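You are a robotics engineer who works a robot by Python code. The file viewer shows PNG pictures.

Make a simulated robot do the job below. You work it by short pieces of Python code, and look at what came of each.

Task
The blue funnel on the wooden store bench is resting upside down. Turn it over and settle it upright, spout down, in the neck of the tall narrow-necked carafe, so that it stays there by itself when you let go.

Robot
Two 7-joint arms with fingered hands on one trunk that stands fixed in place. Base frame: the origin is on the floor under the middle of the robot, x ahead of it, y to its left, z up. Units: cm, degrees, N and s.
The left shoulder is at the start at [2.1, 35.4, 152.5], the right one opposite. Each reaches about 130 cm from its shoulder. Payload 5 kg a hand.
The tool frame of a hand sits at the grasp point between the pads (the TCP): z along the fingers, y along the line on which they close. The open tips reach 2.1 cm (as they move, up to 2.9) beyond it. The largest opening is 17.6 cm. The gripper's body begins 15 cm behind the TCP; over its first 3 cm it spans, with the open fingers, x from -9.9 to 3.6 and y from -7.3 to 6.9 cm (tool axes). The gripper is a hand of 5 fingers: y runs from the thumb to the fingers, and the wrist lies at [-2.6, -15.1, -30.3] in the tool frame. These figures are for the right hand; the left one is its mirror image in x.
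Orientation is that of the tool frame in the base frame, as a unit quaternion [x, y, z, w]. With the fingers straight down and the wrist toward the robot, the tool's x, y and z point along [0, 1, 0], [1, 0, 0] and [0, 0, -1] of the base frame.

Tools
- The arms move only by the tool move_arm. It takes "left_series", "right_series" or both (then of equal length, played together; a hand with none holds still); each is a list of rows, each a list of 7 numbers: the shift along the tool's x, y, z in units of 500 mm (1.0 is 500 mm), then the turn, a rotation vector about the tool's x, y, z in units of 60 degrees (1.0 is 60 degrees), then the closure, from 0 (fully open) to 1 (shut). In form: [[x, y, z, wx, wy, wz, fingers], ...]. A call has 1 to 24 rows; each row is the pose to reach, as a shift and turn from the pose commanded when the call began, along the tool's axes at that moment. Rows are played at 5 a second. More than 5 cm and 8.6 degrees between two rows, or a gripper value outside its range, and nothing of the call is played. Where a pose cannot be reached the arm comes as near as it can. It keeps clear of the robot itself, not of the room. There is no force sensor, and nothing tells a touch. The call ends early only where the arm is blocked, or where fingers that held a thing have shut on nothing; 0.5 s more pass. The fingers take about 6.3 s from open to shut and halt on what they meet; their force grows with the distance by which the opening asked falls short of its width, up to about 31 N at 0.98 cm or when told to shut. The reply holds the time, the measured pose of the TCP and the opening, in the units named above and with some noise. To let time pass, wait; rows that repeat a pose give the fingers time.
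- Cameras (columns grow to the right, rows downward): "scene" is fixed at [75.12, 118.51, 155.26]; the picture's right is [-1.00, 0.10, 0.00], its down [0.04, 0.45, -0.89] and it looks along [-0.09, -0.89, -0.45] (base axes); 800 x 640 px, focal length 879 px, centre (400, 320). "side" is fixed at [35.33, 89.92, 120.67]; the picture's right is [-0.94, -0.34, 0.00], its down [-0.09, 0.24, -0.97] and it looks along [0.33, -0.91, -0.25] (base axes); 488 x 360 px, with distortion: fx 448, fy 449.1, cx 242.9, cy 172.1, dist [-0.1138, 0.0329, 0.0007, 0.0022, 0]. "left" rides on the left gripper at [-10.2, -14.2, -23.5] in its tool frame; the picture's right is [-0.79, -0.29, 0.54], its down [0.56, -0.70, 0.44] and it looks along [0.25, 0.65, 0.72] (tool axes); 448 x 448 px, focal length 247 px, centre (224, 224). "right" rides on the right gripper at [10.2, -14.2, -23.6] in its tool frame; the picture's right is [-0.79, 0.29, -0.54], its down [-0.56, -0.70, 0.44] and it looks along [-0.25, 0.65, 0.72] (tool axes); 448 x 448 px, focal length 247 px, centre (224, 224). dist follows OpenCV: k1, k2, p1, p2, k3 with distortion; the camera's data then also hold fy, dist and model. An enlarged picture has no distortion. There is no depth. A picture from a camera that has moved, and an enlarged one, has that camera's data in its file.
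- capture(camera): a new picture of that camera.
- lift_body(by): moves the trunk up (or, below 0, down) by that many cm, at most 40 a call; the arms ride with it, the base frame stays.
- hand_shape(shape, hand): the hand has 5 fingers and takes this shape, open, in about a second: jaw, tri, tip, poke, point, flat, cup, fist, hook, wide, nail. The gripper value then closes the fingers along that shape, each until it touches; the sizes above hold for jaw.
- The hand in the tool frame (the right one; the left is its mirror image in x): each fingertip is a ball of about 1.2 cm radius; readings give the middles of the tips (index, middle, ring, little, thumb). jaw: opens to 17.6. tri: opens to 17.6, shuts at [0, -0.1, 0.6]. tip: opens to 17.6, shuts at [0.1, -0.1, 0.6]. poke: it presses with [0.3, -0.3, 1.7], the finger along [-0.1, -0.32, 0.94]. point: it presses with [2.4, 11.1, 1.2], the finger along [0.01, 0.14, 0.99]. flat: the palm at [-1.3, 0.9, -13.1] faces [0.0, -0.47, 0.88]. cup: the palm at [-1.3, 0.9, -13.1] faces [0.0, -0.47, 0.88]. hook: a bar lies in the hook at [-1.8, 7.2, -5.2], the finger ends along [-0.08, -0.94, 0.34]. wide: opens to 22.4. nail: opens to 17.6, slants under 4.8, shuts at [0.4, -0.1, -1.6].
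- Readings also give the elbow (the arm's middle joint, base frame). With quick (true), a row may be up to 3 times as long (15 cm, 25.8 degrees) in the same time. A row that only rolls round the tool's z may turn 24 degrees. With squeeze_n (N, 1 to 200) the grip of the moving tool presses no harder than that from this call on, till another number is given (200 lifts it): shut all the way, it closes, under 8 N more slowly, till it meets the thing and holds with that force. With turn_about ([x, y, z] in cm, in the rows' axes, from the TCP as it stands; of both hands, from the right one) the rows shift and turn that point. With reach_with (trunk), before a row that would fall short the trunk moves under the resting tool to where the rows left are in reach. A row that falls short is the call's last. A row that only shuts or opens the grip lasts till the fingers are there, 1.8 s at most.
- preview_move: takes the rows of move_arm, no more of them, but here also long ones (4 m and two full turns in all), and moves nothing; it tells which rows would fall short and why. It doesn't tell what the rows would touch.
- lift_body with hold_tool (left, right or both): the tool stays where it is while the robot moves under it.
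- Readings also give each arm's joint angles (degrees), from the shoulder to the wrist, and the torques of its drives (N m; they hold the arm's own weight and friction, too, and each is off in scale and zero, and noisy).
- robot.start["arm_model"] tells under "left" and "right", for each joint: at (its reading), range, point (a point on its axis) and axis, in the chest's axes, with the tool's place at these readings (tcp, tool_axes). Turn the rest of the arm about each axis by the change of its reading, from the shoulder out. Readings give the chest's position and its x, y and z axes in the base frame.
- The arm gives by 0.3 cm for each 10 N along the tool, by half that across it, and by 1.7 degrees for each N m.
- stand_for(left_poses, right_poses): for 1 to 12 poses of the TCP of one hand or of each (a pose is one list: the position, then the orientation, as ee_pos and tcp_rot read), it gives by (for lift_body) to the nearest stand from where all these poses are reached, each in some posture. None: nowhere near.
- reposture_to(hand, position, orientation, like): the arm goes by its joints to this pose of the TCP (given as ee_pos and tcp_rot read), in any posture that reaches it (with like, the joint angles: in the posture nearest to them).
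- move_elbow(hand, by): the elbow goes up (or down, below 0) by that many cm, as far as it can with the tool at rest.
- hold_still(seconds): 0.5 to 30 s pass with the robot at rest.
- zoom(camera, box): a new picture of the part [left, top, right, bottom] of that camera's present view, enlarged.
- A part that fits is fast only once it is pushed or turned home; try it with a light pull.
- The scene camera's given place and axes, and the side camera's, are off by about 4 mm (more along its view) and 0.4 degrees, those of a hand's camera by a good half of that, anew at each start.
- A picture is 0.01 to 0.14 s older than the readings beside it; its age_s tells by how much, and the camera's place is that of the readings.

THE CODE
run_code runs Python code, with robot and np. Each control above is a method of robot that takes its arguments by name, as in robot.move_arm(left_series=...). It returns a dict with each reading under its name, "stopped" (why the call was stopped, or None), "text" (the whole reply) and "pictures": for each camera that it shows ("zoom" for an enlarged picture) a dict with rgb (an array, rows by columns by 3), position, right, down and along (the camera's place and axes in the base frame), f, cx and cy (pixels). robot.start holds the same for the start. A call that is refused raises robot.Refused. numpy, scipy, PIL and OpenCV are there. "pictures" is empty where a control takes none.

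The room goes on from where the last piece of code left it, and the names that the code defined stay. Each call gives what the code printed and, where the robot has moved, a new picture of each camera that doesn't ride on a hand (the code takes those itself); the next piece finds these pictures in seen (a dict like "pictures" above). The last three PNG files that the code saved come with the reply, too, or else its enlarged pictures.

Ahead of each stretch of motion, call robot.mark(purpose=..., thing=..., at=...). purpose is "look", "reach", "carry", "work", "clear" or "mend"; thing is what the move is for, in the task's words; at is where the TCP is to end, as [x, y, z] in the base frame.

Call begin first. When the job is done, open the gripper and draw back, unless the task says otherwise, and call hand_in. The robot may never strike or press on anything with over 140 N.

Request:
begin()

```text
The code runs in /workdir/runs/start0.
clock: 0.0
left_ee_pos: [63.64, 46.03, 117.18]
left_tcp_rot: [0.707, 0.707, 0.0, -0.001]
left_opening: 17.59
left_shape: jaw
left_fingertips: [[-1.0, 9.97, 0.61], [1.88, 10.01, 0.69], [4.85, 10.12, 0.04], [7.43, 9.81, -3.19], [-0.04, -10.11, 0.39]]
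left_joint angles: [18.9, 40.0, -2.4, 130.9, 37.3, -102.1, 27.0]
left_joint torques: [44.82, 33.71, 20.18, 10.87, -3.24, 5.54, 0.22]
left_elbow: [17.77, 67.43, 117.07]
right_ee_pos: [65.15, -11.6, 118.19]
right_tcp_rot: [0.707, 0.707, 0.0, 0.001]
right_opening: 17.56
right_shape: jaw
right_fingertips: [[1.13, 9.95, 0.58], [-1.86, 9.95, 0.63], [-4.79, 10.11, 0.03], [-7.37, 9.87, -3.18], [-0.02, -10.1, 0.37]]
right_joint angles: [44.9, 18.5, -45.8, 125.3, 19.8, -115.3, 54.9]
right_joint torques: [55.57, 0.06, 27.34, 18.46, -4.29, 3.5, -0.49]
right_elbow: [37.77, -48.52, 120.1]
trunk travel left (down, up): [-68.2, 11.9]
chest position: [2.13, 0.12, 152.39]
chest axes: [[0.9999, -0.0001, -0.0157], [0.0001, 1.0, -0.0009], [0.0157, 0.0009, 0.9999]]
at 0 s; pictures: scene, side
```

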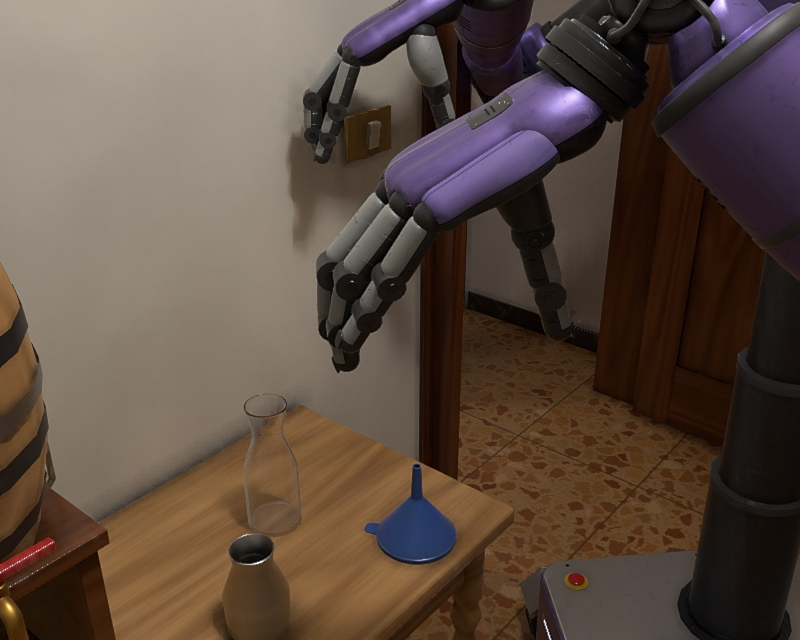

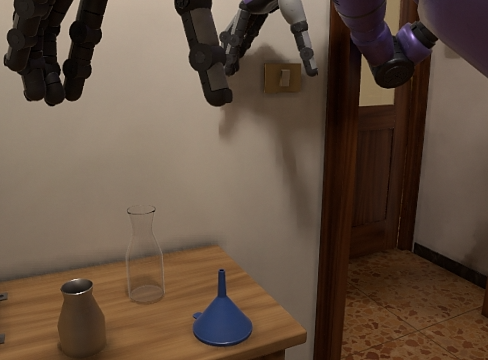

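```python
from PIL import Image
import json
print(robot.start.keys())
print(json.dumps(robot.start['arm_model']))
for c,p in robot.start['pictures'].items():
    print(c,{k:v for k,v in p.items() if k!='rgb'})
P={}
for c in ['left','right']:
    r=robot.capture(camera=c)
    P[c]=r['pictures'][c]
    print(c,{k:v for k,v in P[c].items() if k!='rgb'})
    Image.fromarray(P[c]['rgb']).resize((896,896),Image.LANCZOS).save(c+'.png')
r=robot.zoom(camera='scene',box=[200,380,480,640])
P['sz']=r['pictures']['zoom']
print({k:v for k,v in P['sz'].items() if k!='rgb'},P['sz']['rgb'].shape)
Image.fromarray(P['sz']['rgb']).save('sz.png')
```

```text
dict_keys(['stopped', 'text', 'clock', 'left_ee_pos', 'left_tcp_rot', 'left_opening', 'left_shape', 'left_fingertips', 'left_joint angles', 'left_joint torques', 'left_elbow', 'right_ee_pos', 'right_tcp_rot', 'right_opening', 'right_shape', 'right_fingertips', 'right_joint angles', 'right_joint torques', 'right_elbow', 'trunk travel left (down, up)', 'chest position', 'chest axes', 'pictures', 'arm_model'])
{"left": {"at": [18.91, 40.05, -2.44, 130.88, 37.34, -102.08, 27.01], "range": [[-66.0, 170.0], [-23.0, 147.0], [-147.0, 147.0], [2.0, 144.0], [-164.0, 164.0], [-115.0, 115.0], [-172.0, 172.0]], "point": [[-0.03, 26.71, 0.06], [-0.03, 35.28, 0.07], [3.83, 44.93, -10.72], [16.32, 67.32, -34.75], [27.43, 62.44, -25.59], [44.65, 48.45, -3.46], [48.08, 48.46, -7.76]], "axis": [[0.0, -1.0, -0.0009], [0.9416, -0.0003, 0.3366], [-0.2577, -0.6441, 0.7203], [0.1762, -0.7642, -0.6204], [-0.5496, 0.4465, -0.7061], [-0.3552, -0.8899, -0.2862], [-0.6244, -0.002, 0.7811]], "slides": [false, false, false, false, false, false, false], "tcp": [60.58, 45.91, -33.29], "tool_axes": [[0.0005, 1.0, 0.0029], [0.9996, -0.0006, 0.0286], [0.0286, 0.0029, -0.9996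]]}, "right": {"at": [44.87, 18.47, -45.82, 125.26, 19.83, -115.34, 54.87], "range": [[-66.0, 170.0], [-23.0, 147.0], [-147.0, 147.0], [2.0, 144.0], [-164.0, 164.0], [-115.0, 115.0], [-172.0, 172.0]], "point": [[-0.03, -26.97, 0.01], [-0.03, -35.54, 0.0], [10.12, -40.28, -9.93], [36.2, -48.83, -31.87], [41.67, -37.46, -23.4], [46.03, -14.34, -2.7], [49.47, -14.33, -7.0]], "axis": [[0.0, -1.0, -0.0009], [-0.6992, 0.0006, -0.7149], [0.678, -0.3163, -0.6635], [0.3436, -0.6616, 0.6665], [0.1392, 0.7378, 0.6606], [0.6383, -0.5768, 0.5098], [0.6247, 0.0012, -0.7808]], "slides": [false, false, false, false, false, false, false], "tcp": [61.98, -11.67, -32.51], "tool_axes": [[0.0006, 1.0, 0.002], [0.9996, -0.0007, 0.029], [0.029, 0.002, -0.9996]]}}
scene {'position': array([ 75.12, 118.51, 155.26]), 'right': array([-0.9954,  0.0958,  0.    ]), 'down': array([ 0.043 ,  0.4464, -0.8938]), 'along': array([-0.0857, -0.8897, -0.4485]), 'f': 879.2, 'cx': 400.0, 'cy': 320.0, 'age_s': 0.064}
right {'position': array([ 50.92,  -1.29, 141.63]), 'right': array([ 0.2872, -0.7922,  0.5386]), 'down': array([-0.7034, -0.556 , -0.4427]), 'along': array([ 0.6501, -0.2517, -0.7169]), 'f': 246.8, 'cx': 224.0, 'cy': 224.0, 'age_s': 0.054}
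left {'position': array([ 49.45,  35.79, 140.81]), 'right': array([-0.2874, -0.7898, -0.5419]), 'down': array([-0.702 ,  0.5587, -0.4418]), 'along': array([ 0.6516,  0.2535, -0.7149]), 'f': 246.8, 'cx': 224.0, 'cy': 224.0, 'age_s': 0.037}
side {'position': array([ 35.33,  89.92, 120.67]), 'right': array([-0.9414, -0.3374,  0.    ]), 'down': array([-0.0853,  0.238 , -0.9675]), 'along': array([ 0.3264, -0.9108, -0.2529]), 'f': 448.0, 'cx': 242.9, 'cy': 172.1, 'fy': 449.1, 'dist': array([-0.1138,  0.0329,  0.0007,  0.0022,  0.    ]), 'model': 'radial', 'age_s': 0.076}
left {'position': array([ 49.45,  35.79, 140.81]), 'right': array([-0.2874, -0.7898, -0.5419]), 'down': array([-0.702 ,  0.5587, -0.4418]), 'along': array([ 0.6516,  0.2535, -0.7149]), 'f': 246.8, 'cx': 224.0, 'cy': 224.0, 'age_s': 0.037}
right {'position': array([ 50.92,  -1.29, 141.63]), 'right': array([ 0.2872, -0.7922,  0.5386]), 'down': array([-0.7034, -0.556 , -0.4427]), 'along': array([ 0.6501, -0.2517, -0.7169]), 'f': 246.8, 'cx': 224.0, 'cy': 224.0, 'age_s': 0.054}
{'position': array([ 75.12, 118.51, 155.26]), 'right': array([-0.9954,  0.0958,  0.    ]), 'down': array([ 0.043 ,  0.4464, -0.8938]), 'along': array([-0.0857, -0.8897, -0.4485]), 'f': 2164.2, 'cx': 547.7, 'cy': -147.7, 'age_s': 0.064} (640, 800, 3)
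at 0 s; pictures: left.png, right.png, sz.png
```

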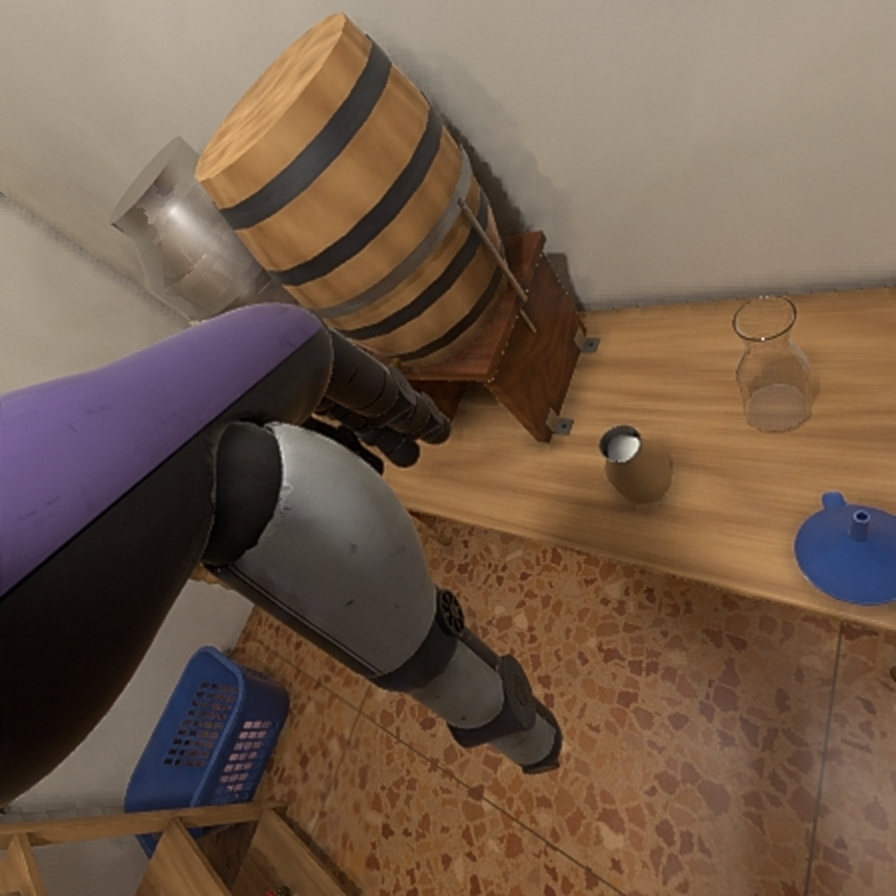

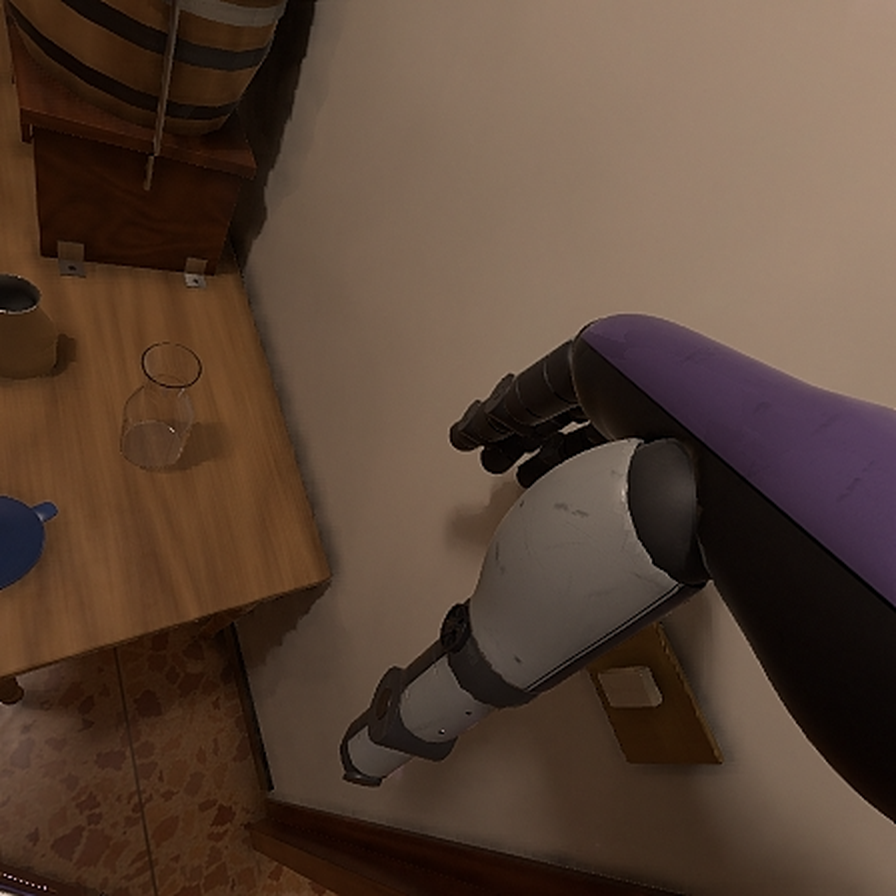

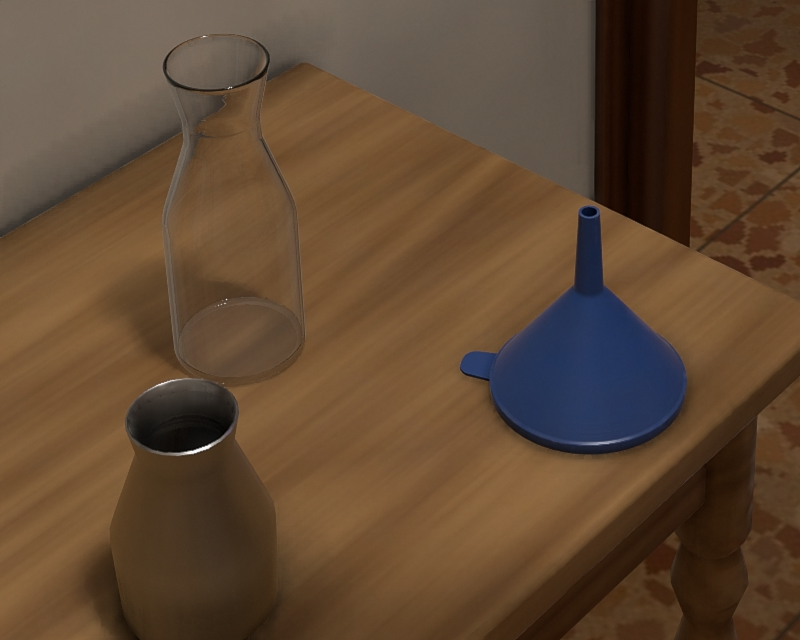

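```python
def Z(name,cam,box):
    r=robot.zoom(camera=cam,box=box)
    p=r['pictures']['zoom']; P[name]=p
    print(name,p['rgb'].shape,{k:v for k,v in p.items() if k in('f','cx','cy')})
    Image.fromarray(p['rgb']).save(name+'.png')
    return p
Z('sf','scene',[345,450,485,575])
Z('df','side',[175,260,275,350])
Z('lf','left',[378,235,448,305])
```

```text
sf (640, 800, 3) {'f': 4501.5, 'cx': 323.2, 'cy': -665.6}
df (360, 488, 3) {'f': 1732.5, 'cx': 315.5, 'cy': -340.8}
lf (448, 448, 3) {'f': 1579.2, 'cx': -985.6, 'cy': -70.4}
at 0 s; pictures: sf.png, df.png, lf.png
```

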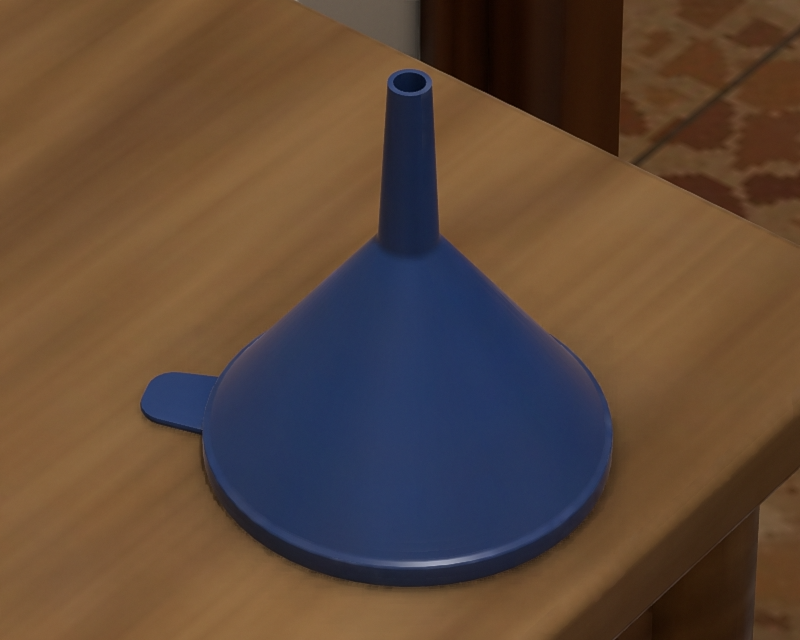

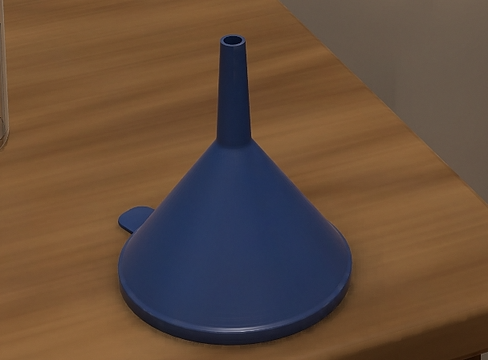

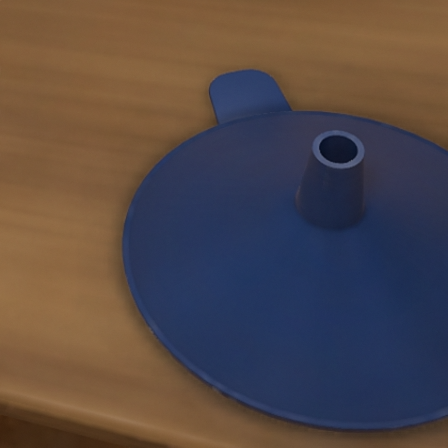

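```python
Z('sc','scene',[180,385,370,540])
Z('dc','side',[80,198,215,308])
Z('lc','left',[345,140,425,220])
```

```text
sc (640, 800, 3) {'f': 3630.2, 'cx': 916.1, 'cy': -268.4}
dc (360, 488, 3) {'f': 1421.5, 'cx': 554.2, 'cy': -82.1}
lc (448, 448, 3) {'f': 1381.8, 'cx': -677.6, 'cy': 470.4}
at 0 s; pictures: sc.png, dc.png, lc.png
```

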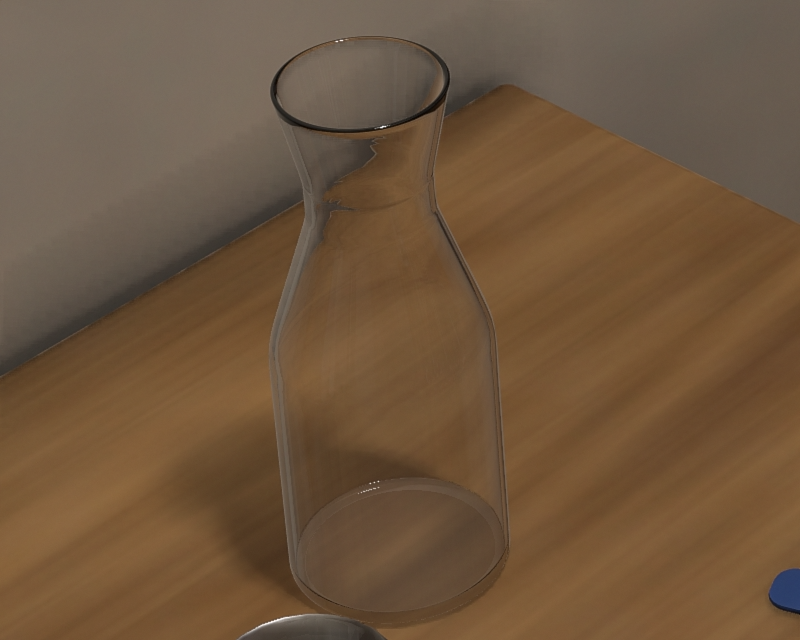

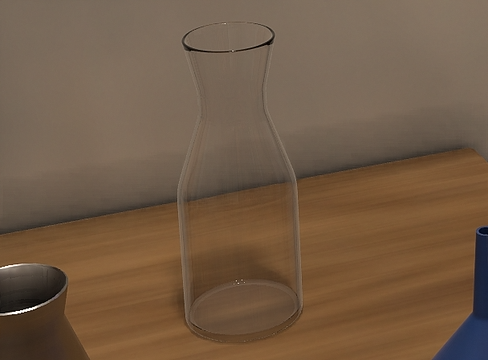

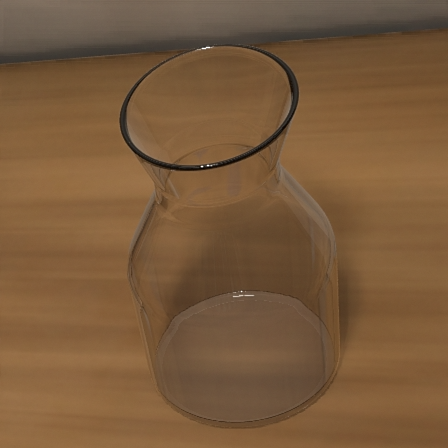

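```python
from scipy.spatial.transform import Rotation as Rot
from scipy.optimize import least_squares
import cv2
Z('rc','right',[45,165,120,240])
Z('rf','right',[0,235,70,305])
P['scene']=robot.start['pictures']['scene'];P['side']=robot.start['pictures']['side']
def ray(p,u,v):
    if 'dist' in p:
        K=np.array([[p['f'],0,p['cx']],[0,p['fy'],p['cy']],[0,0,1]])
        x,y=cv2.undistortPoints(np.array([[[u,v]]],float),K,np.array(p['dist']))[0,0]
    else:
        x,y=(u-p['cx'])/p['f'],(v-p['cy'])/p['f']
    d=p['along']+x*p['right']+y*p['down']
    return np.array(p['position']),d/np.linalg.norm(d)
def proj(p,X):
    X=np.atleast_2d(X)-p['position']
    z=X@p['along'];x=X@p['right']/z;y=X@p['down']/z
    if 'dist' in p:
        k1,k2,p1,p2,k3=p['dist'];r2=x*x+y*y;s=1+k1*r2+k2*r2*r2
        x,y=x*s+2*p1*x*y+p2*(r2+2*x*x),y*s+p1*(r2+2*y*y)+2*p2*x*y
    return np.c_[p['cx']+p['f']*x,p['cy']+p.get('fy',p['f'])*y]
def tri(obs,pr=True):
    A=np.zeros((3,3));b=np.zeros(3)
    for n,u,v in obs:
        o,d=ray(P[n],u,v);M=np.eye(3)-np.outer(d,d);A+=M;b+=M@o
    X=np.linalg.solve(A,b)
    res=[]
    for n,u,v in obs:
        o,d=ray(P[n],u,v);res.append(np.round((np.eye(3)-np.outer(d,d))@(o-X),2))
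    if pr: print(np.round(X,2),res)
    return X
def onz(n,u,v,z):
    o,d=ray(P[n],u,v);return o+d*(z-o[2])/d[2]
tip=tri([('sf',409.5,82),('df',233,40.5),('lf',338.5,149)])
rim=tri([('sc',360.5,84),('dc',228.5,37),('lc',209.5,107),('right',171.5/2,365/2)])
cb=tri([('sc',400,556),('dc',245,312),('lc',247,359)])
print('tab');tri([('sf',146,392),('df',127,211),('lf',238,70.5)])
print('corner');tri([('sc',506,84),('right',331/2,579/2),('dc',471,149)])
print('jug');tri([('scene',251,548),('side',77,286),('left',620/2,444/2)])
```

```text
rc (448, 448, 3) {'f': 1473.9, 'cx': 1069.2, 'cy': 352.4}
rf (448, 448, 3) {'f': 1579.2, 'cx': 1433.6, 'cy': -70.4}
[63.91 20.46 82.9 ] [array([-0.57, -0.16,  0.31]), array([ 0.33,  0.38, -0.43]), array([ 0.24, -0.22,  0.12])]
[84.18 14.46 90.15] [array([-0.49, -0.22,  0.29]), array([ 0.48,  0.43, -0.28]), array([ 0.09, -0.06,  0.09]), array([-0.08, -0.15, -0.1 ])]
[84.16 14.52 70.42] [array([-0.52, -0.2 ,  0.2 ]), array([ 0.44,  0.51, -0.33]), array([ 0.08, -0.31,  0.13])]
tab
[71.06 17.67 70.64] [array([-0.61, -0.19,  0.26]), array([ 0.38,  0.48, -0.41]), array([ 0.23, -0.29,  0.15])]
corner
[ 80.51 -16.86  70.01] [array([-0.5 , -0.33,  0.51]), array([-0.15, -0.18, -0.02]), array([ 0.65,  0.51, -0.48])]
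jug
[85.56 34.35 82.39] [array([-0.38, -0.23,  0.21]), array([ 0.35,  0.49, -0.24]), array([ 0.03, -0.26,  0.03])]
at 0 s; pictures: rc.png, rf.png
```

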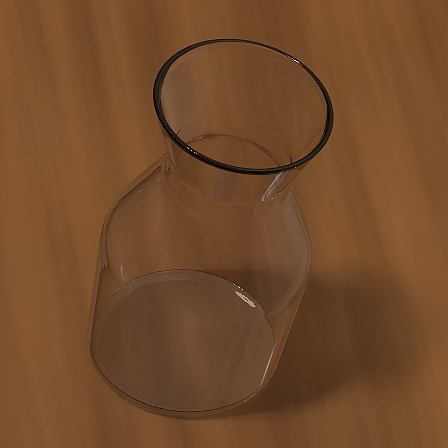

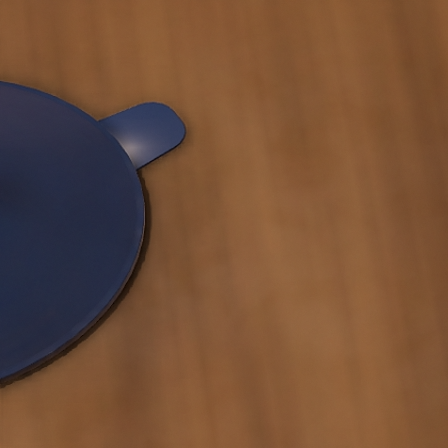

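```python
camof={'scene':'scene','sz':'scene','sf':'scene','sc':'scene','side':'side','df':'side','dc':'side','left':'left','lf':'left','lc':'left','right':'right','rc':'right','rf':'right'}
CAMS=['scene','side','left','right']
def corr(p,c):
    # c: 3 shift (camera axes, cm), 3 rot (camera axes, deg)
    M=np.c_[p['right'],p['down'],p['along']]
    U,_,Vt=np.linalg.svd(M);M=U@Vt
    M2=M@Rot.from_rotvec(np.radians(c[3:])).as_matrix()
    q=dict(p);q['position']=p['position']+M@c[:3];q['right'],q['down'],q['along']=M2.T
    return q
OBS={'tip':[('sf',409.5,82),('df',233,40.5),('lf',338.5,149)],
'rim':[('sc',360.5,84),('dc',228.5,37),('lc',209.5,107),('rc',243.5,106.5)],
'tab':[('sf',146,392),('df',127,211),('lf',238,70.5),('rf',178,115)],
'corner':[('sc',506,84),('right',331/2,579/2),('dc',471,149)],
'jug':[('scene',251,548),('side',77,286),('left',620/2,444/2)]}
SIG={'tip':.04,'rim':.06,'tab':.12,'corner':.3,'jug':.15}
def BA(OBS,KN=[]):
    names=list(OBS)
    x0=np.r_[np.zeros(24),np.concatenate([tri(OBS[n],False) for n in names])]
    pri=np.r_[[.3,.3,.5,.3,.3,.3]*2,[.15,.15,.25,.17,.17,.17]*2]
    def f(x):
        r=list(x[:24]/pri)
        def res(n,u,v,X,s):
            k=CAMS.index(camof[n]);q=corr(P[n],x[6*k:6*k+6])
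            d=(X-q['position'])@q['along']
            return list((proj(q,X)[0]-[u,v])*d/q['f']/s)
        for i,nm in enumerate(names):
            for n,u,v in OBS[nm]: r+=res(n,u,v,x[24+3*i:27+3*i],SIG.get(nm,.1))
        for n,u,v,X,s in KN: r+=res(n,u,v,X,s)
        return np.array(r)
    s=least_squares(f,x0)
    cov=np.linalg.inv(s.jac.T@s.jac);sd=np.sqrt(np.diag(cov))
    C={c:s.x[6*k:6*k+6] for k,c in enumerate(CAMS)}
    X={nm:s.x[24+3*i:27+3*i] for i,nm in enumerate(names)}
    print('cost',s.cost)
    for c in C: print(c,C[c].round(2))
    for i,nm in enumerate(names): print(nm,X[nm].round(2),sd[24+3*i:27+3*i].round(2))
    return C,X
C,X=BA(OBS)
def Q(n): return corr(P[n],C[camof[n]])
def onz(n,u,v,z):
    o,d=ray(Q(n),u,v);return o+d*(z-o[2])/d[2]
for nm,o in {'back1':('left',590/2,314/2),'back2':('left',890/2,285/2),'back3':('right',240/2,265/2),'back4':('right',331/2,579/2),'fcorner':('scene',514,510),'front':('scene',375,636),'front2':('left',410/2,507/2),'front3':('left',890/2,620/2),'standF':('left',548/2,442/2),'standB':('left',586/2,322/2)}.items():
    print(nm,onz(*o,70.2).round(1))
print('switch');tri([('scene',374,134),('side',285,77),('right',632/2,688/2)])
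print('frame');print(onz('right',272/2,795/2,0).round(1),onz('right',236/2,630/2,0).round(1))
# overlay funnel model
def circ(c,r,ax=(0,0,1),n=90):
    ax=np.array(ax,float);a=np.cross(ax,[1,0.1,0.2]);a/=np.linalg.norm(a);b=np.cross(ax,a)
    t=np.linspace(0,2*np.pi,n);return np.array(c)+r*(np.outer(np.cos(t),a)+np.outer(np.sin(t),b))
def bluemask(rgb):
    a=rgb.astype(int);return ((a[...,2]-a[...,0])>6)&((a[...,2]-a[...,1])>4)&(a[...,1]>=a[...,0]-3)
for n in ['sf','df']:
    m=bluemask(P[n]['rgb']);q=Q(n)
    for v in range(40,m.shape[0],20):
        xs=np.where(m[v])[0]
        if len(xs)>10:
            o,d=ray(q,(xs.min()+xs.max()+1)/2,v+.5)
            t=((X['tip'][:2]-o[:2])@d[:2])/(d[:2]@d[:2]);Xp=o+t*d
            print(n,v,xs.min(),xs.max(),'z',Xp[2].round(2),'w',((xs.max()-xs.min()+1)*((Xp-o)@q['along'])/q['f']).round(2))
```

```text
cost 4.348125144654151
scene [-0.13  0.15  0.25 -0.33 -0.31  0.1 ]
side [ 0.02  0.02  0.38 -0.03  0.19 -0.1 ]
left [-0.05  0.1  -0.12 -0.1  -0.04  0.08]
right [ 0.07 -0.03  0.02  0.03  0.08 -0.  ]
tip [64.14 20.2  82.19] [0.19 0.18 0.33]
rim [84.52 14.31 89.6 ] [0.24 0.19 0.31]
tab [71.38 17.35 69.8 ] [0.23 0.21 0.41]
corner [ 81.01 -17.39  69.13] [0.35 0.46 0.59]
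jug [85.89 34.22 81.79] [0.26 0.22 0.34]
back1 [120.6  24.2  70.2]
back2 [91.1 -6.7 70.2]
back3 [123.5  25.   70.2]
back4 [ 80.4 -17.1  70.2]
fcorner [49.1 16.3 70.2]
front [71.3 38.5 70.2]
front2 [106.6  73.1  70.2]
front3 [57.  22.5 70.2]
standF [101.1  43.5  70.2]
standB [119.5  25.7  70.2]
switch
[ 65.73 -30.31 115.58] [array([-0.47, -0.11,  0.53]), array([ 0.51,  0.16, -0.56]), array([-0.04, -0.05,  0.03])]
frame
[ 57.3 -43.3   0. ] [ 85.2 -16.3   0. ]
sf 80 388 430 z 82.25 w 1.16
sf 100 389 431 z 81.59 w 1.16
sf 120 388 432 z 80.92 w 1.22
sf 140 387 432 z 80.26 w 1.25
sf 160 386 433 z 79.58 w 1.3
sf 180 384 434 z 78.91 w 1.39
sf 200 383 435 z 78.23 w 1.45
sf 220 382 436 z 77.55 w 1.5
sf 240 380 445 z 76.87 w 1.81
sf 260 350 466 z 76.18 w 3.22
sf 280 328 486 z 75.49 w 4.38
sf 300 307 506 z 74.8 w 5.53
sf 320 287 527 z 74.1 w 6.68
sf 340 254 547 z 73.4 w 8.17
sf 360 232 579 z 72.69 w 9.69
sf 380 152 595 z 71.98 w 12.4
sf 400 142 605 z 71.27 w 12.99
sf 420 153 610 z 70.55 w 12.85
sf 440 203 611 z 69.84 w 11.51
sf 460 207 608 z 69.11 w 11.34
sf 480 216 601 z 68.39 w 10.91
sf 500 229 590 z 67.66 w 10.26
sf 520 250 577 z 66.92 w 9.32
sf 540 272 558 z 66.19 w 8.18
sf 560 300 525 z 65.44 w 6.46
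sf 580 359 463 z 64.69 w 3.01
df 40 221 244 z 82.18 w 1.14
df 60 221 245 z 81.14 w 1.19
df 80 220 246 z 80.08 w 1.29
df 100 219 247 z 79.03 w 1.39
df 120 219 248 z 77.96 w 1.44
df 140 217 252 z 76.89 w 1.74
df 160 199 270 z 75.81 w 3.49
df 180 183 288 z 74.72 w 5.15
df 200 166 305 z 73.63 w 6.82
df 220 119 323 z 72.55 w 10.02
df 240 128 344 z 71.42 w 10.65
df 260 119 350 z 70.3 w 11.42
df 280 120 347 z 69.18 w 11.26
df 300 131 335 z 68.05 w 10.16
df 320 148 316 z 66.92 w 8.4
df 340 197 265 z 65.77 w 3.44
at 0 s; pictures: none, as the robot has not moved
```

```python
Z('h1','side',[0,0,260,130]);Z('h2','scene',[290,150,600,390]);Z('h3','scene',[290,0,480,170])
def Rm(y,z):
    y=np.array(y,float);z=np.array(z,float);z/=np.linalg.norm(z);y=y-z*(y@z);y/=np.linalg.norm(y)
    return Rot.from_matrix(np.c_[np.cross(y,z),y,z])
def Rdown(yaw): 
    a=np.radians(yaw);return Rm([np.cos(a),np.sin(a),0],[0,0,-1])
S=robot.start
cmd={h:(np.array(S[h+'_ee_pos']),Rot.from_quat(S[h+'_tcp_rot'])) for h in('left','right')}
def row(base,p,R,g):
    p0,R0=base
    return list(R0.inv().apply(np.array(p)-p0)/50)+list(np.degrees((R0.inv()*R).as_rotvec())/60)+[float(g)]
L=[row(cmd['left'],[64.1,20.2,90],Rdown(20),.6),row(cmd['left'],[64.1,20.2,78.5],Rdown(20),.6),row(cmd['left'],[64.1,20.2,90],Rdown(20),.6),row(cmd['left'],[64,24,105],Rm([1,0,0],[0,-1,0]),.6)]
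print(robot.preview_move(left_series=L)['text'])
Rr=[row(cmd['right'],[64,14,105],Rm([1,0,0],[0,1,0]),0),row(cmd['right'],[84.5,14.3,107],Rdown(15),0),row(cmd['right'],[84.5,14.3,94],Rdown(15),0)]
r=robot.preview_move(right_series=Rr);print(r)
pose=lambda p,R:list(map(float,p))+list(map(float,R.as_quat()))
print(robot.stand_for(left_poses=[pose([64.1,20.2,78.5],Rdown(20)),pose([64,24,105],Rm([1,0,0],[0,-1,0]))],right_poses=[pose([64,14,105],Rm([1,0,0],[0,1,0])),pose([84.5,14.3,94],Rdown(15))])['text'])
```

```text
h1 (360, 488, 3) {'f': 798.8, 'cx': 457.2, 'cy': 354.6}
h2 (640, 800, 3) {'f': 2268.9, 'cx': 283.9, 'cy': 449.0}
h3 (640, 800, 3) {'f': 3309.9, 'cx': 456.5, 'cy': 1204.7}
every row is in reach
left fingertips at the last pose, as now bent (base frame): [[74.0, 23.4, 106.2], [74.0, 23.3, 103.2], [74.1, 24.0, 100.3], [73.8, 27.2, 97.6], [53.9, 23.6, 105.1]]
{'stopped': None, 'text': 'every row is in reach\nright fingertips at the last pose, as now bent (base frame): [[93.8, 18.0, 93.4], [94.6, 15.1, 93.3], [95.4, 12.3, 94.0], [95.8, 9.6, 97.1], [74.7, 11.7, 93.6]]', 'every row is in reach': '', 'right fingertips at the last pose, as now bent (base frame)': [[93.8, 18.0, 93.4], [94.6, 15.1, 93.3], [95.4, 12.3, 94.0], [95.8, 9.6, 97.1], [74.7, 11.7, 93.6]], 'pictures': {}}
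by: -30.0
at 0 s; pictures: scene, side, h1.png, h2.png, h3.png
```

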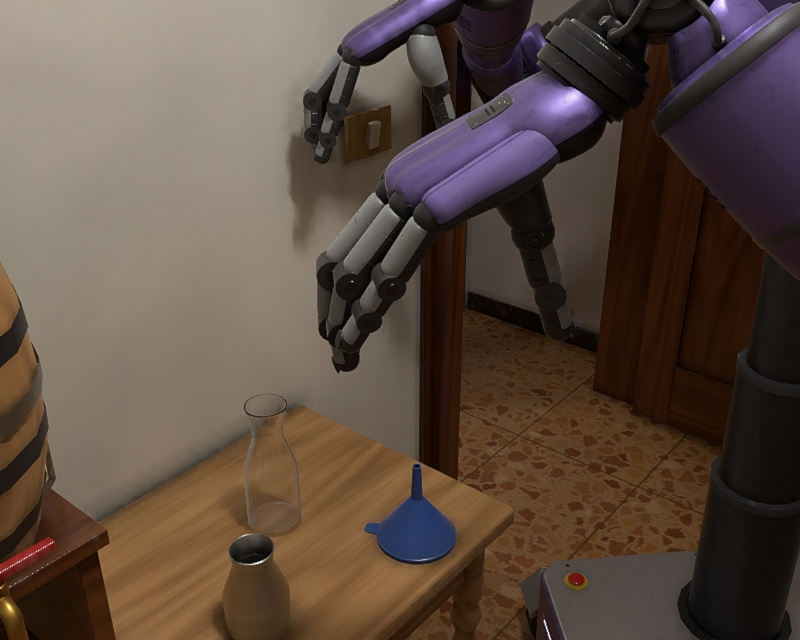

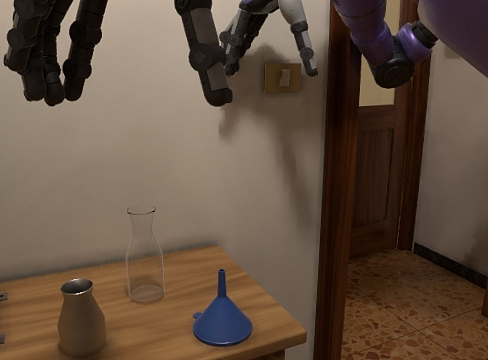

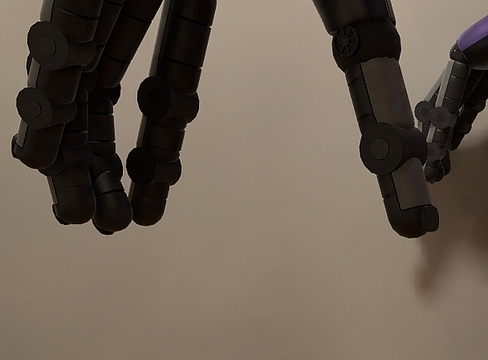

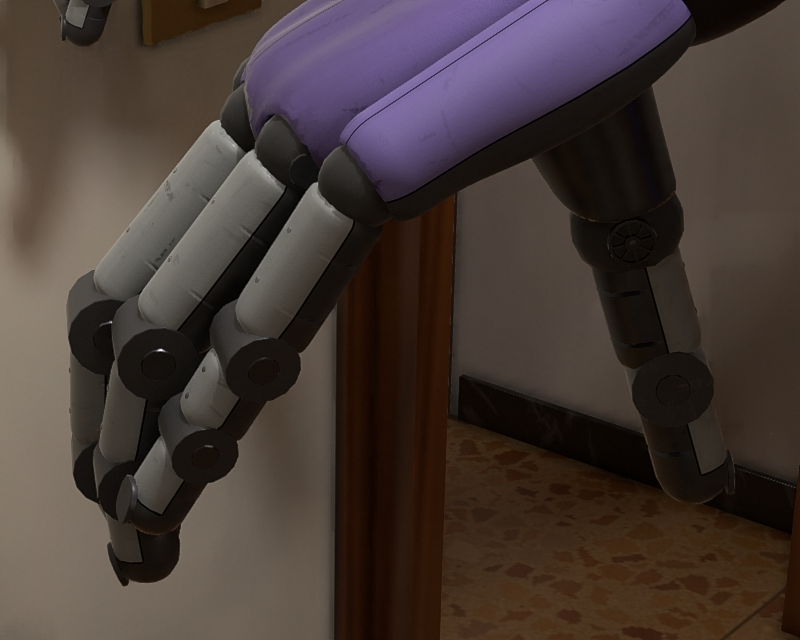

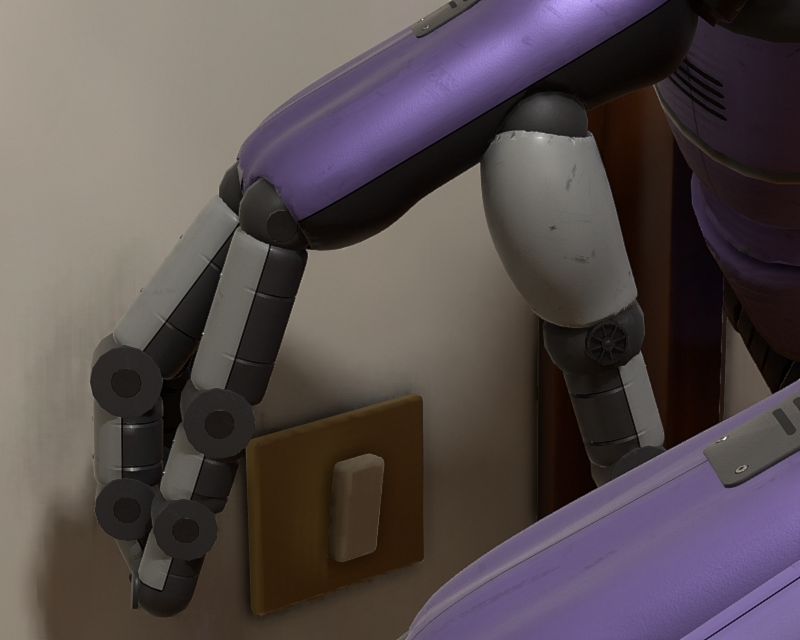

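```python
AM=S['arm_model']
CH=(np.array(S['chest position']),np.array(S['chest axes']).T)
def fk(h,q,ch=None):
    ch=ch or CH
    m=AM[h];R=np.eye(3);t=np.zeros(3);pts=[]
    for i in range(7):
        a=np.array(m['axis'][i]);a=a/np.linalg.norm(a);p=np.array(m['point'][i])
        pts.append(R@p+t)
        Ri=Rot.from_rotvec(a*np.radians(q[i]-m['at'][i])).as_matrix()
        t=t+R@(p-Ri@p);R=R@Ri
    tcp=R@np.array(m['tcp'])+t;Rt=R@np.array(m['tool_axes']).T
    return ch[0]+ch[1]@tcp,Rot.from_matrix(ch[1]@Rt),np.array([ch[0]+ch[1]@p for p in pts])
for h in('left','right'):
    p,R,pts=fk(h,S[h+'_joint angles']);print(p.round(1),R.as_quat().round(3),pts.round(1)[[1,3,5]])
def ik(h,p,R,q0,w=0.02,ch=None):
    rg=np.array(AM[h]['range'])
    q0=np.clip(q0,rg[:,0]+.01,rg[:,1]-.01)
    def f(q):
        pp,RR,_=fk(h,q,ch);return np.r_[pp-p,np.degrees((RR*R.inv()).as_rotvec()),w*(q-q0)]
    s=least_squares(f,q0,bounds=(rg[:,0],rg[:,1]),max_nfev=40);return s.x,np.linalg.norm(s.fun[:6])
wall=lambda p:(96.5-(p[0]-p[1]))/2**.5
from scipy.spatial.transform import Slerp
def sim(h,keys,q=None,ch=None):
    q=np.array(S[h+'_joint angles'] if q is None else q);p0,R0,_=fk(h,q,ch)
    for p,R in keys:
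        p=np.array(p,float);sl=Slerp([0,1],Rot.concatenate([R0,R]));em=0
        for s in np.linspace(0,1,6)[1:]:
            q,e=ik(h,p0+(p-p0)*s,sl(s),q,ch=ch);em=max(e,em)
        pts=fk(h,q,ch)[2]
        print(h,p,'q',q.round(),'err',round(em,2),'elbow',pts[3].round(),'wrist',pts[5].round(),'wall',wall(pts[3]).round(),wall(pts[5]).round())
        p0,R0=p,R
    return q
sim('left',[([64.1,20.2,90],Rdown(20)),([64.1,20.2,78.5],Rdown(20)),([64.1,20.2,90],Rdown(20)),([62,24,105],Rm([1,0,0],[0,-1,0]))])
sim('right',[([62,14,105],Rm([1,0,0],[0,1,0])),([84.5,14.3,107],Rdown(15)),([84.5,14.3,94],Rdown(15))])
for k,ps in [('left_poses',pose([64.1,20.2,78.5],Rdown(20))),('left_poses',pose([64,24,105],Rm([1,0,0],[0,-1,0]))),('right_poses',pose([64,14,105],Rm([1,0,0],[0,1,0]))),('right_poses',pose([84.5,14.3,94],Rdown(15)))]:
    print(k,robot.stand_for(**{k:[ps]})['text'])
```

```text
[ 62.2  46.  118.1] [0.707 0.707 0.005 0.004] [[  2.1  35.4 152.4]
 [ 17.9  67.4 117.3]
 [ 46.7  48.6 148.2]]
[ 63.6 -11.6 119. ] [0.708 0.707 0.006 0.005] [[  2.1 -35.4 152.4]
 [ 37.8 -48.8 120. ]
 [ 48.1 -14.3 149. ]]
left [64.1 20.2 90. ] q [ 13.  15. -36. 112. -11. -93.  55.] err 0.01 elbow [ 16.  46. 105.] wrist [ 49.  18. 120.] wall 90.0 46.0
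left [64.1 20.2 78.5] q [  9.  15. -37. 101. -14. -80.  60.] err 0.0 elbow [ 13.  46. 105.] wrist [ 49.  18. 109.] wall 92.0 46.0
left [64.1 20.2 90. ] q [ 13.  15. -36. 112. -11. -93.  55.] err 0.0 elbow [ 16.  46. 105.] wrist [ 49.  18. 120.] wall 90.0 46.0
left [ 62.  24. 105.] q [ -5.  13.   9.  96. 102. -61.   3.] err 0.05 elbow [  1.  47. 104.] wrist [ 47.  54. 102.] wall 101.0 73.0
right [ 62.  14. 105.] q [ -0.   3. -25.  96.  83. -28.  10.] err 0.15 elbow [  5. -36. 102.] wrist [ 47. -16. 103.] wall 39.0 24.0
right [ 84.5  14.3 107. ] q [ 49. -11. -42.  71.   7. -81.  31.] err 0.06 elbow [ 40. -24. 122.] wrist [ 71.   8. 137.] wall 23.0 24.0
right [84.5 14.3 94. ] q [ 44. -10. -45.  63.   4. -69.  32.] err 0.0 elbow [ 37. -24. 119.] wrist [ 71.   8. 124.] wall 25.0 24.0
left_poses by: 0.0
left_poses by: 0.0
right_poses by: 0.0
right_poses by: -30.0
at 0 s; pictures: scene, side
```

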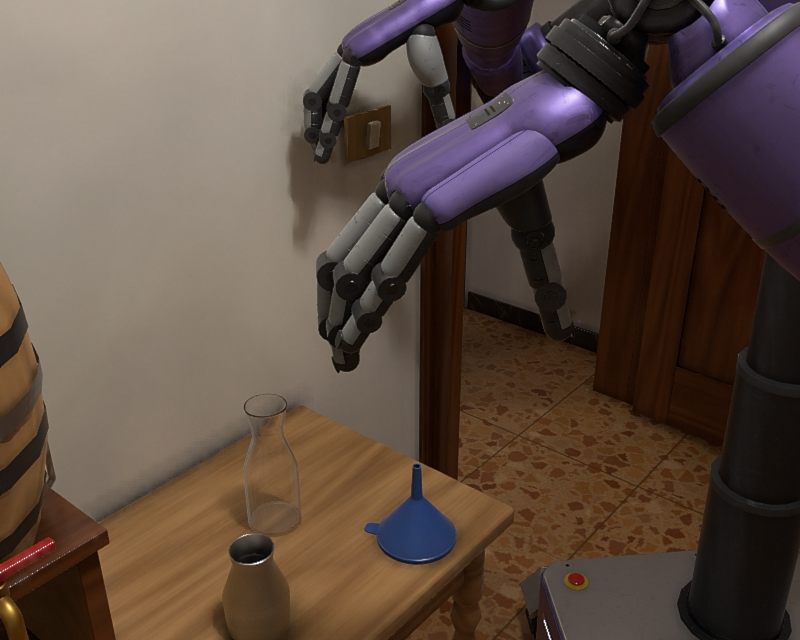

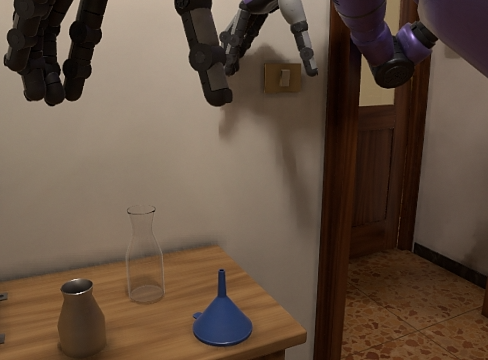

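```python
for yaw in(-20,0,15,30,45):
    print(yaw,'R place',robot.stand_for(right_poses=[pose([84.5,14.3,94],Rdown(yaw))])['text'],robot.stand_for(right_poses=[pose([84.5,14.3,106],Rdown(yaw))])['text'],
      '| R pick',robot.stand_for(right_poses=[pose([64.1,20.2,78.5],Rdown(yaw))])['text'],
      '| L place',robot.stand_for(left_poses=[pose([84.5,14.3,94],Rdown(-yaw)),pose([84.5,14.3,106],Rdown(-yaw))])['text'])
sim('right',[([64.1,20.2,90],Rdown(30)),([64.1,20.2,78.5],Rdown(30)),([64.1,20.2,90],Rdown(30)),([62,14,105],Rm([1,0,0],[0,1,0]))])
sim('left',[([62,24,105],Rm([1,0,0],[0,-1,0])),([84.5,14.3,107],Rdown(-15)),([84.5,14.3,94],Rdown(-15))])
def tips(r,h):
    return np.array(r[h+'_ee_pos'])+Rot.from_quat(r[h+'_tcp_rot']).apply(r[h+'_fingertips'])
def overlay(n,balls=[],lines=[],scale=1,raw=False):
    q=P[n] if raw else Q(n);im=np.ascontiguousarray(P[n]['rgb']).copy()
    im=(255*(im/255.)**.7).astype(np.uint8)
    if scale!=1: im=cv2.resize(im,None,fx=scale,fy=scale,interpolation=cv2.INTER_CUBIC)
    for b,rad in balls:
        u=proj(q,b)[0]*scale-.5;rr=rad*q['f']/((b-q['position'])@q['along'])*scale
        if rr>0: cv2.circle(im,tuple((u*16).astype(int)),int(rr*16),(0,255,0),1,cv2.LINE_AA,4)
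    for l in lines:
        cv2.polylines(im,[((proj(q,l)*scale-.5)*16).astype(np.int32)],False,(255,255,0),1,cv2.LINE_AA,4)
    Image.fromarray(im).save(n+'_o.png')
B=[(t,1.2) for h in('left','right') for t in tips(S,h)]
overlay('h1',B,scale=2);overlay('h2',B)
fc=X['tip'][:2]
overlay('sf',lines=[circ([*fc,69.5],5.72),circ([*fc,70.2],5.72),circ([*fc,76.7],.8),circ([*fc,82.2],.6)])
```

```text
-20 R place by: -30.0 by: -10.0 | R pick by: -30.0 | L place by: 0.0
0 R place by: -30.0 by: -10.0 | R pick by: -20.0 | L place by: 0.0
15 R place by: -30.0 by: -10.0 | R pick by: -10.0 | L place by: 0.0
30 R place by: -30.0 by: -10.0 | R pick by: -10.0 | L place by: 0.0
45 R place by: -30.0 by: -10.0 | R pick by: -10.0 | L place by: -10.0
right [64.1 20.2 90. ] q [ 40.   0. -68.  86.  13. -72.  42.] err 0.01 elbow [ 35. -32. 115.] wrist [ 52.  10. 120.] wall 21.0 39.0
right [64.1 20.2 78.5] q [ 36.  -1. -71.  75.   9. -60.  43.] err 0.0 elbow [ 32. -31. 113.] wrist [ 52.  10. 109.] wall 24.0 39.0
right [64.1 20.2 90. ] q [ 40.   0. -68.  86.  13. -72.  42.] err 0.0 elbow [ 35. -32. 115.] wrist [ 52.  10. 120.] wall 21.0 39.0
right [ 62.  14. 105.] q [ 19.  24. -58.  96.  55.   4.  63.] err 0.06 elbow [ 19. -53. 109.] wrist [ 47. -16. 102.] wall 18.0 24.0
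left [ 62.  24. 105.] q [ -1.  -1.  23.  96.  88. -76.   5.] err 0.02 elbow [  4.  36. 102.] wrist [ 47.  54. 102.] wall 91.0 73.0
left [ 84.5  14.3 107. ] q [ 37.   6. -24.  93.  14. -87.  12.] err 0.01 elbow [ 35.  39. 115.] wrist [ 71.  21. 137.] wall 71.0 33.0
left [84.5 14.3 94. ] q [ 31.   7. -26.  86.  12. -74.  11.] err 0.0 elbow [ 30.  40. 111.] wrist [ 71.  21. 124.] wall 75.0 33.0
Traceback (most recent call last):
  File "code8", line 21, in <module>
    overlay('h1',B,scale=2);overlay('h2',B)
    ~~~~~~~^^^^^^^^^^^^^^^^
  File "code8", line 11, in overlay
    q=P[n] if raw else Q(n);im=np.ascontiguousarray(P[n]['rgb']).copy()
                       ~^^^
  File "code5", line 40, in Q
    def Q(n): return corr(P[n],C[camof[n]])
                                 ~~~~~^^^
KeyError: 'h1'
at 0 s; pictures: scene, side
```

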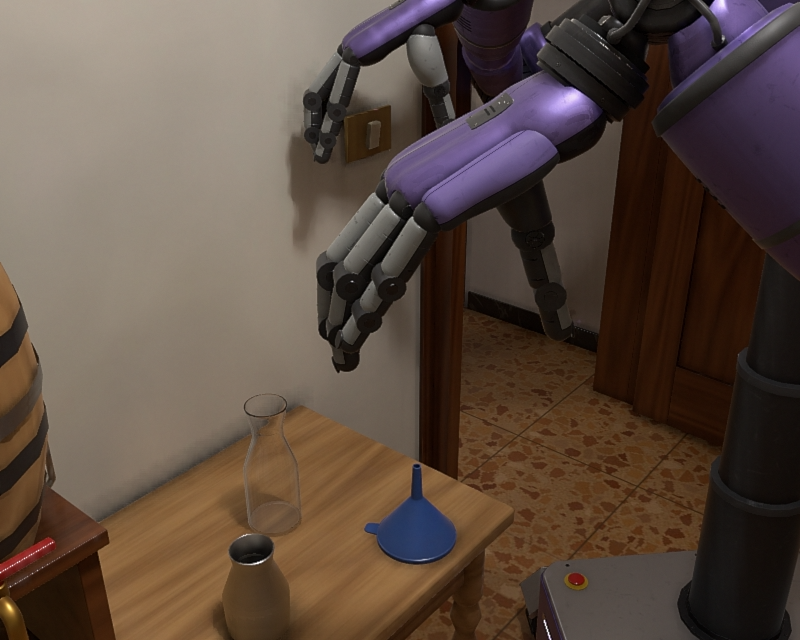

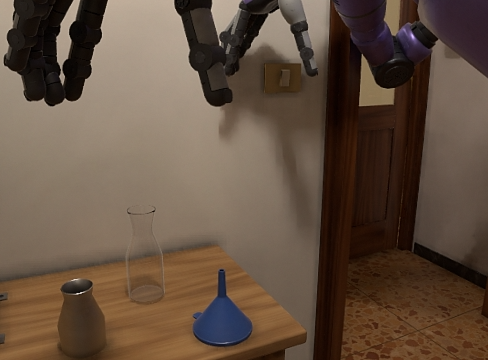

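```python
camof.update(h1='side',h2='scene',h3='scene')
def Z(name,cam,box=None,save=True):
    if box is None: p=robot.capture(camera=cam)['pictures'][cam]
    else: p=robot.zoom(camera=cam,box=[int(b) for b in box])['pictures']['zoom']
    P[name]=p;camof[name]=cam
    if save: Image.fromarray(p['rgb']).save(name+'.png')
    return p
overlay('h1',B,scale=2);overlay('h2',B)
fc=X['tip'][:2]
overlay('sf',lines=[circ([*fc,69.5],5.72),circ([*fc,70.2],5.72),circ([*fc,76.7],.8),circ([*fc,82.2],.6)])
```

```text
at 0 s; pictures: h1_o.png, h2_o.png, sf_o.png
```

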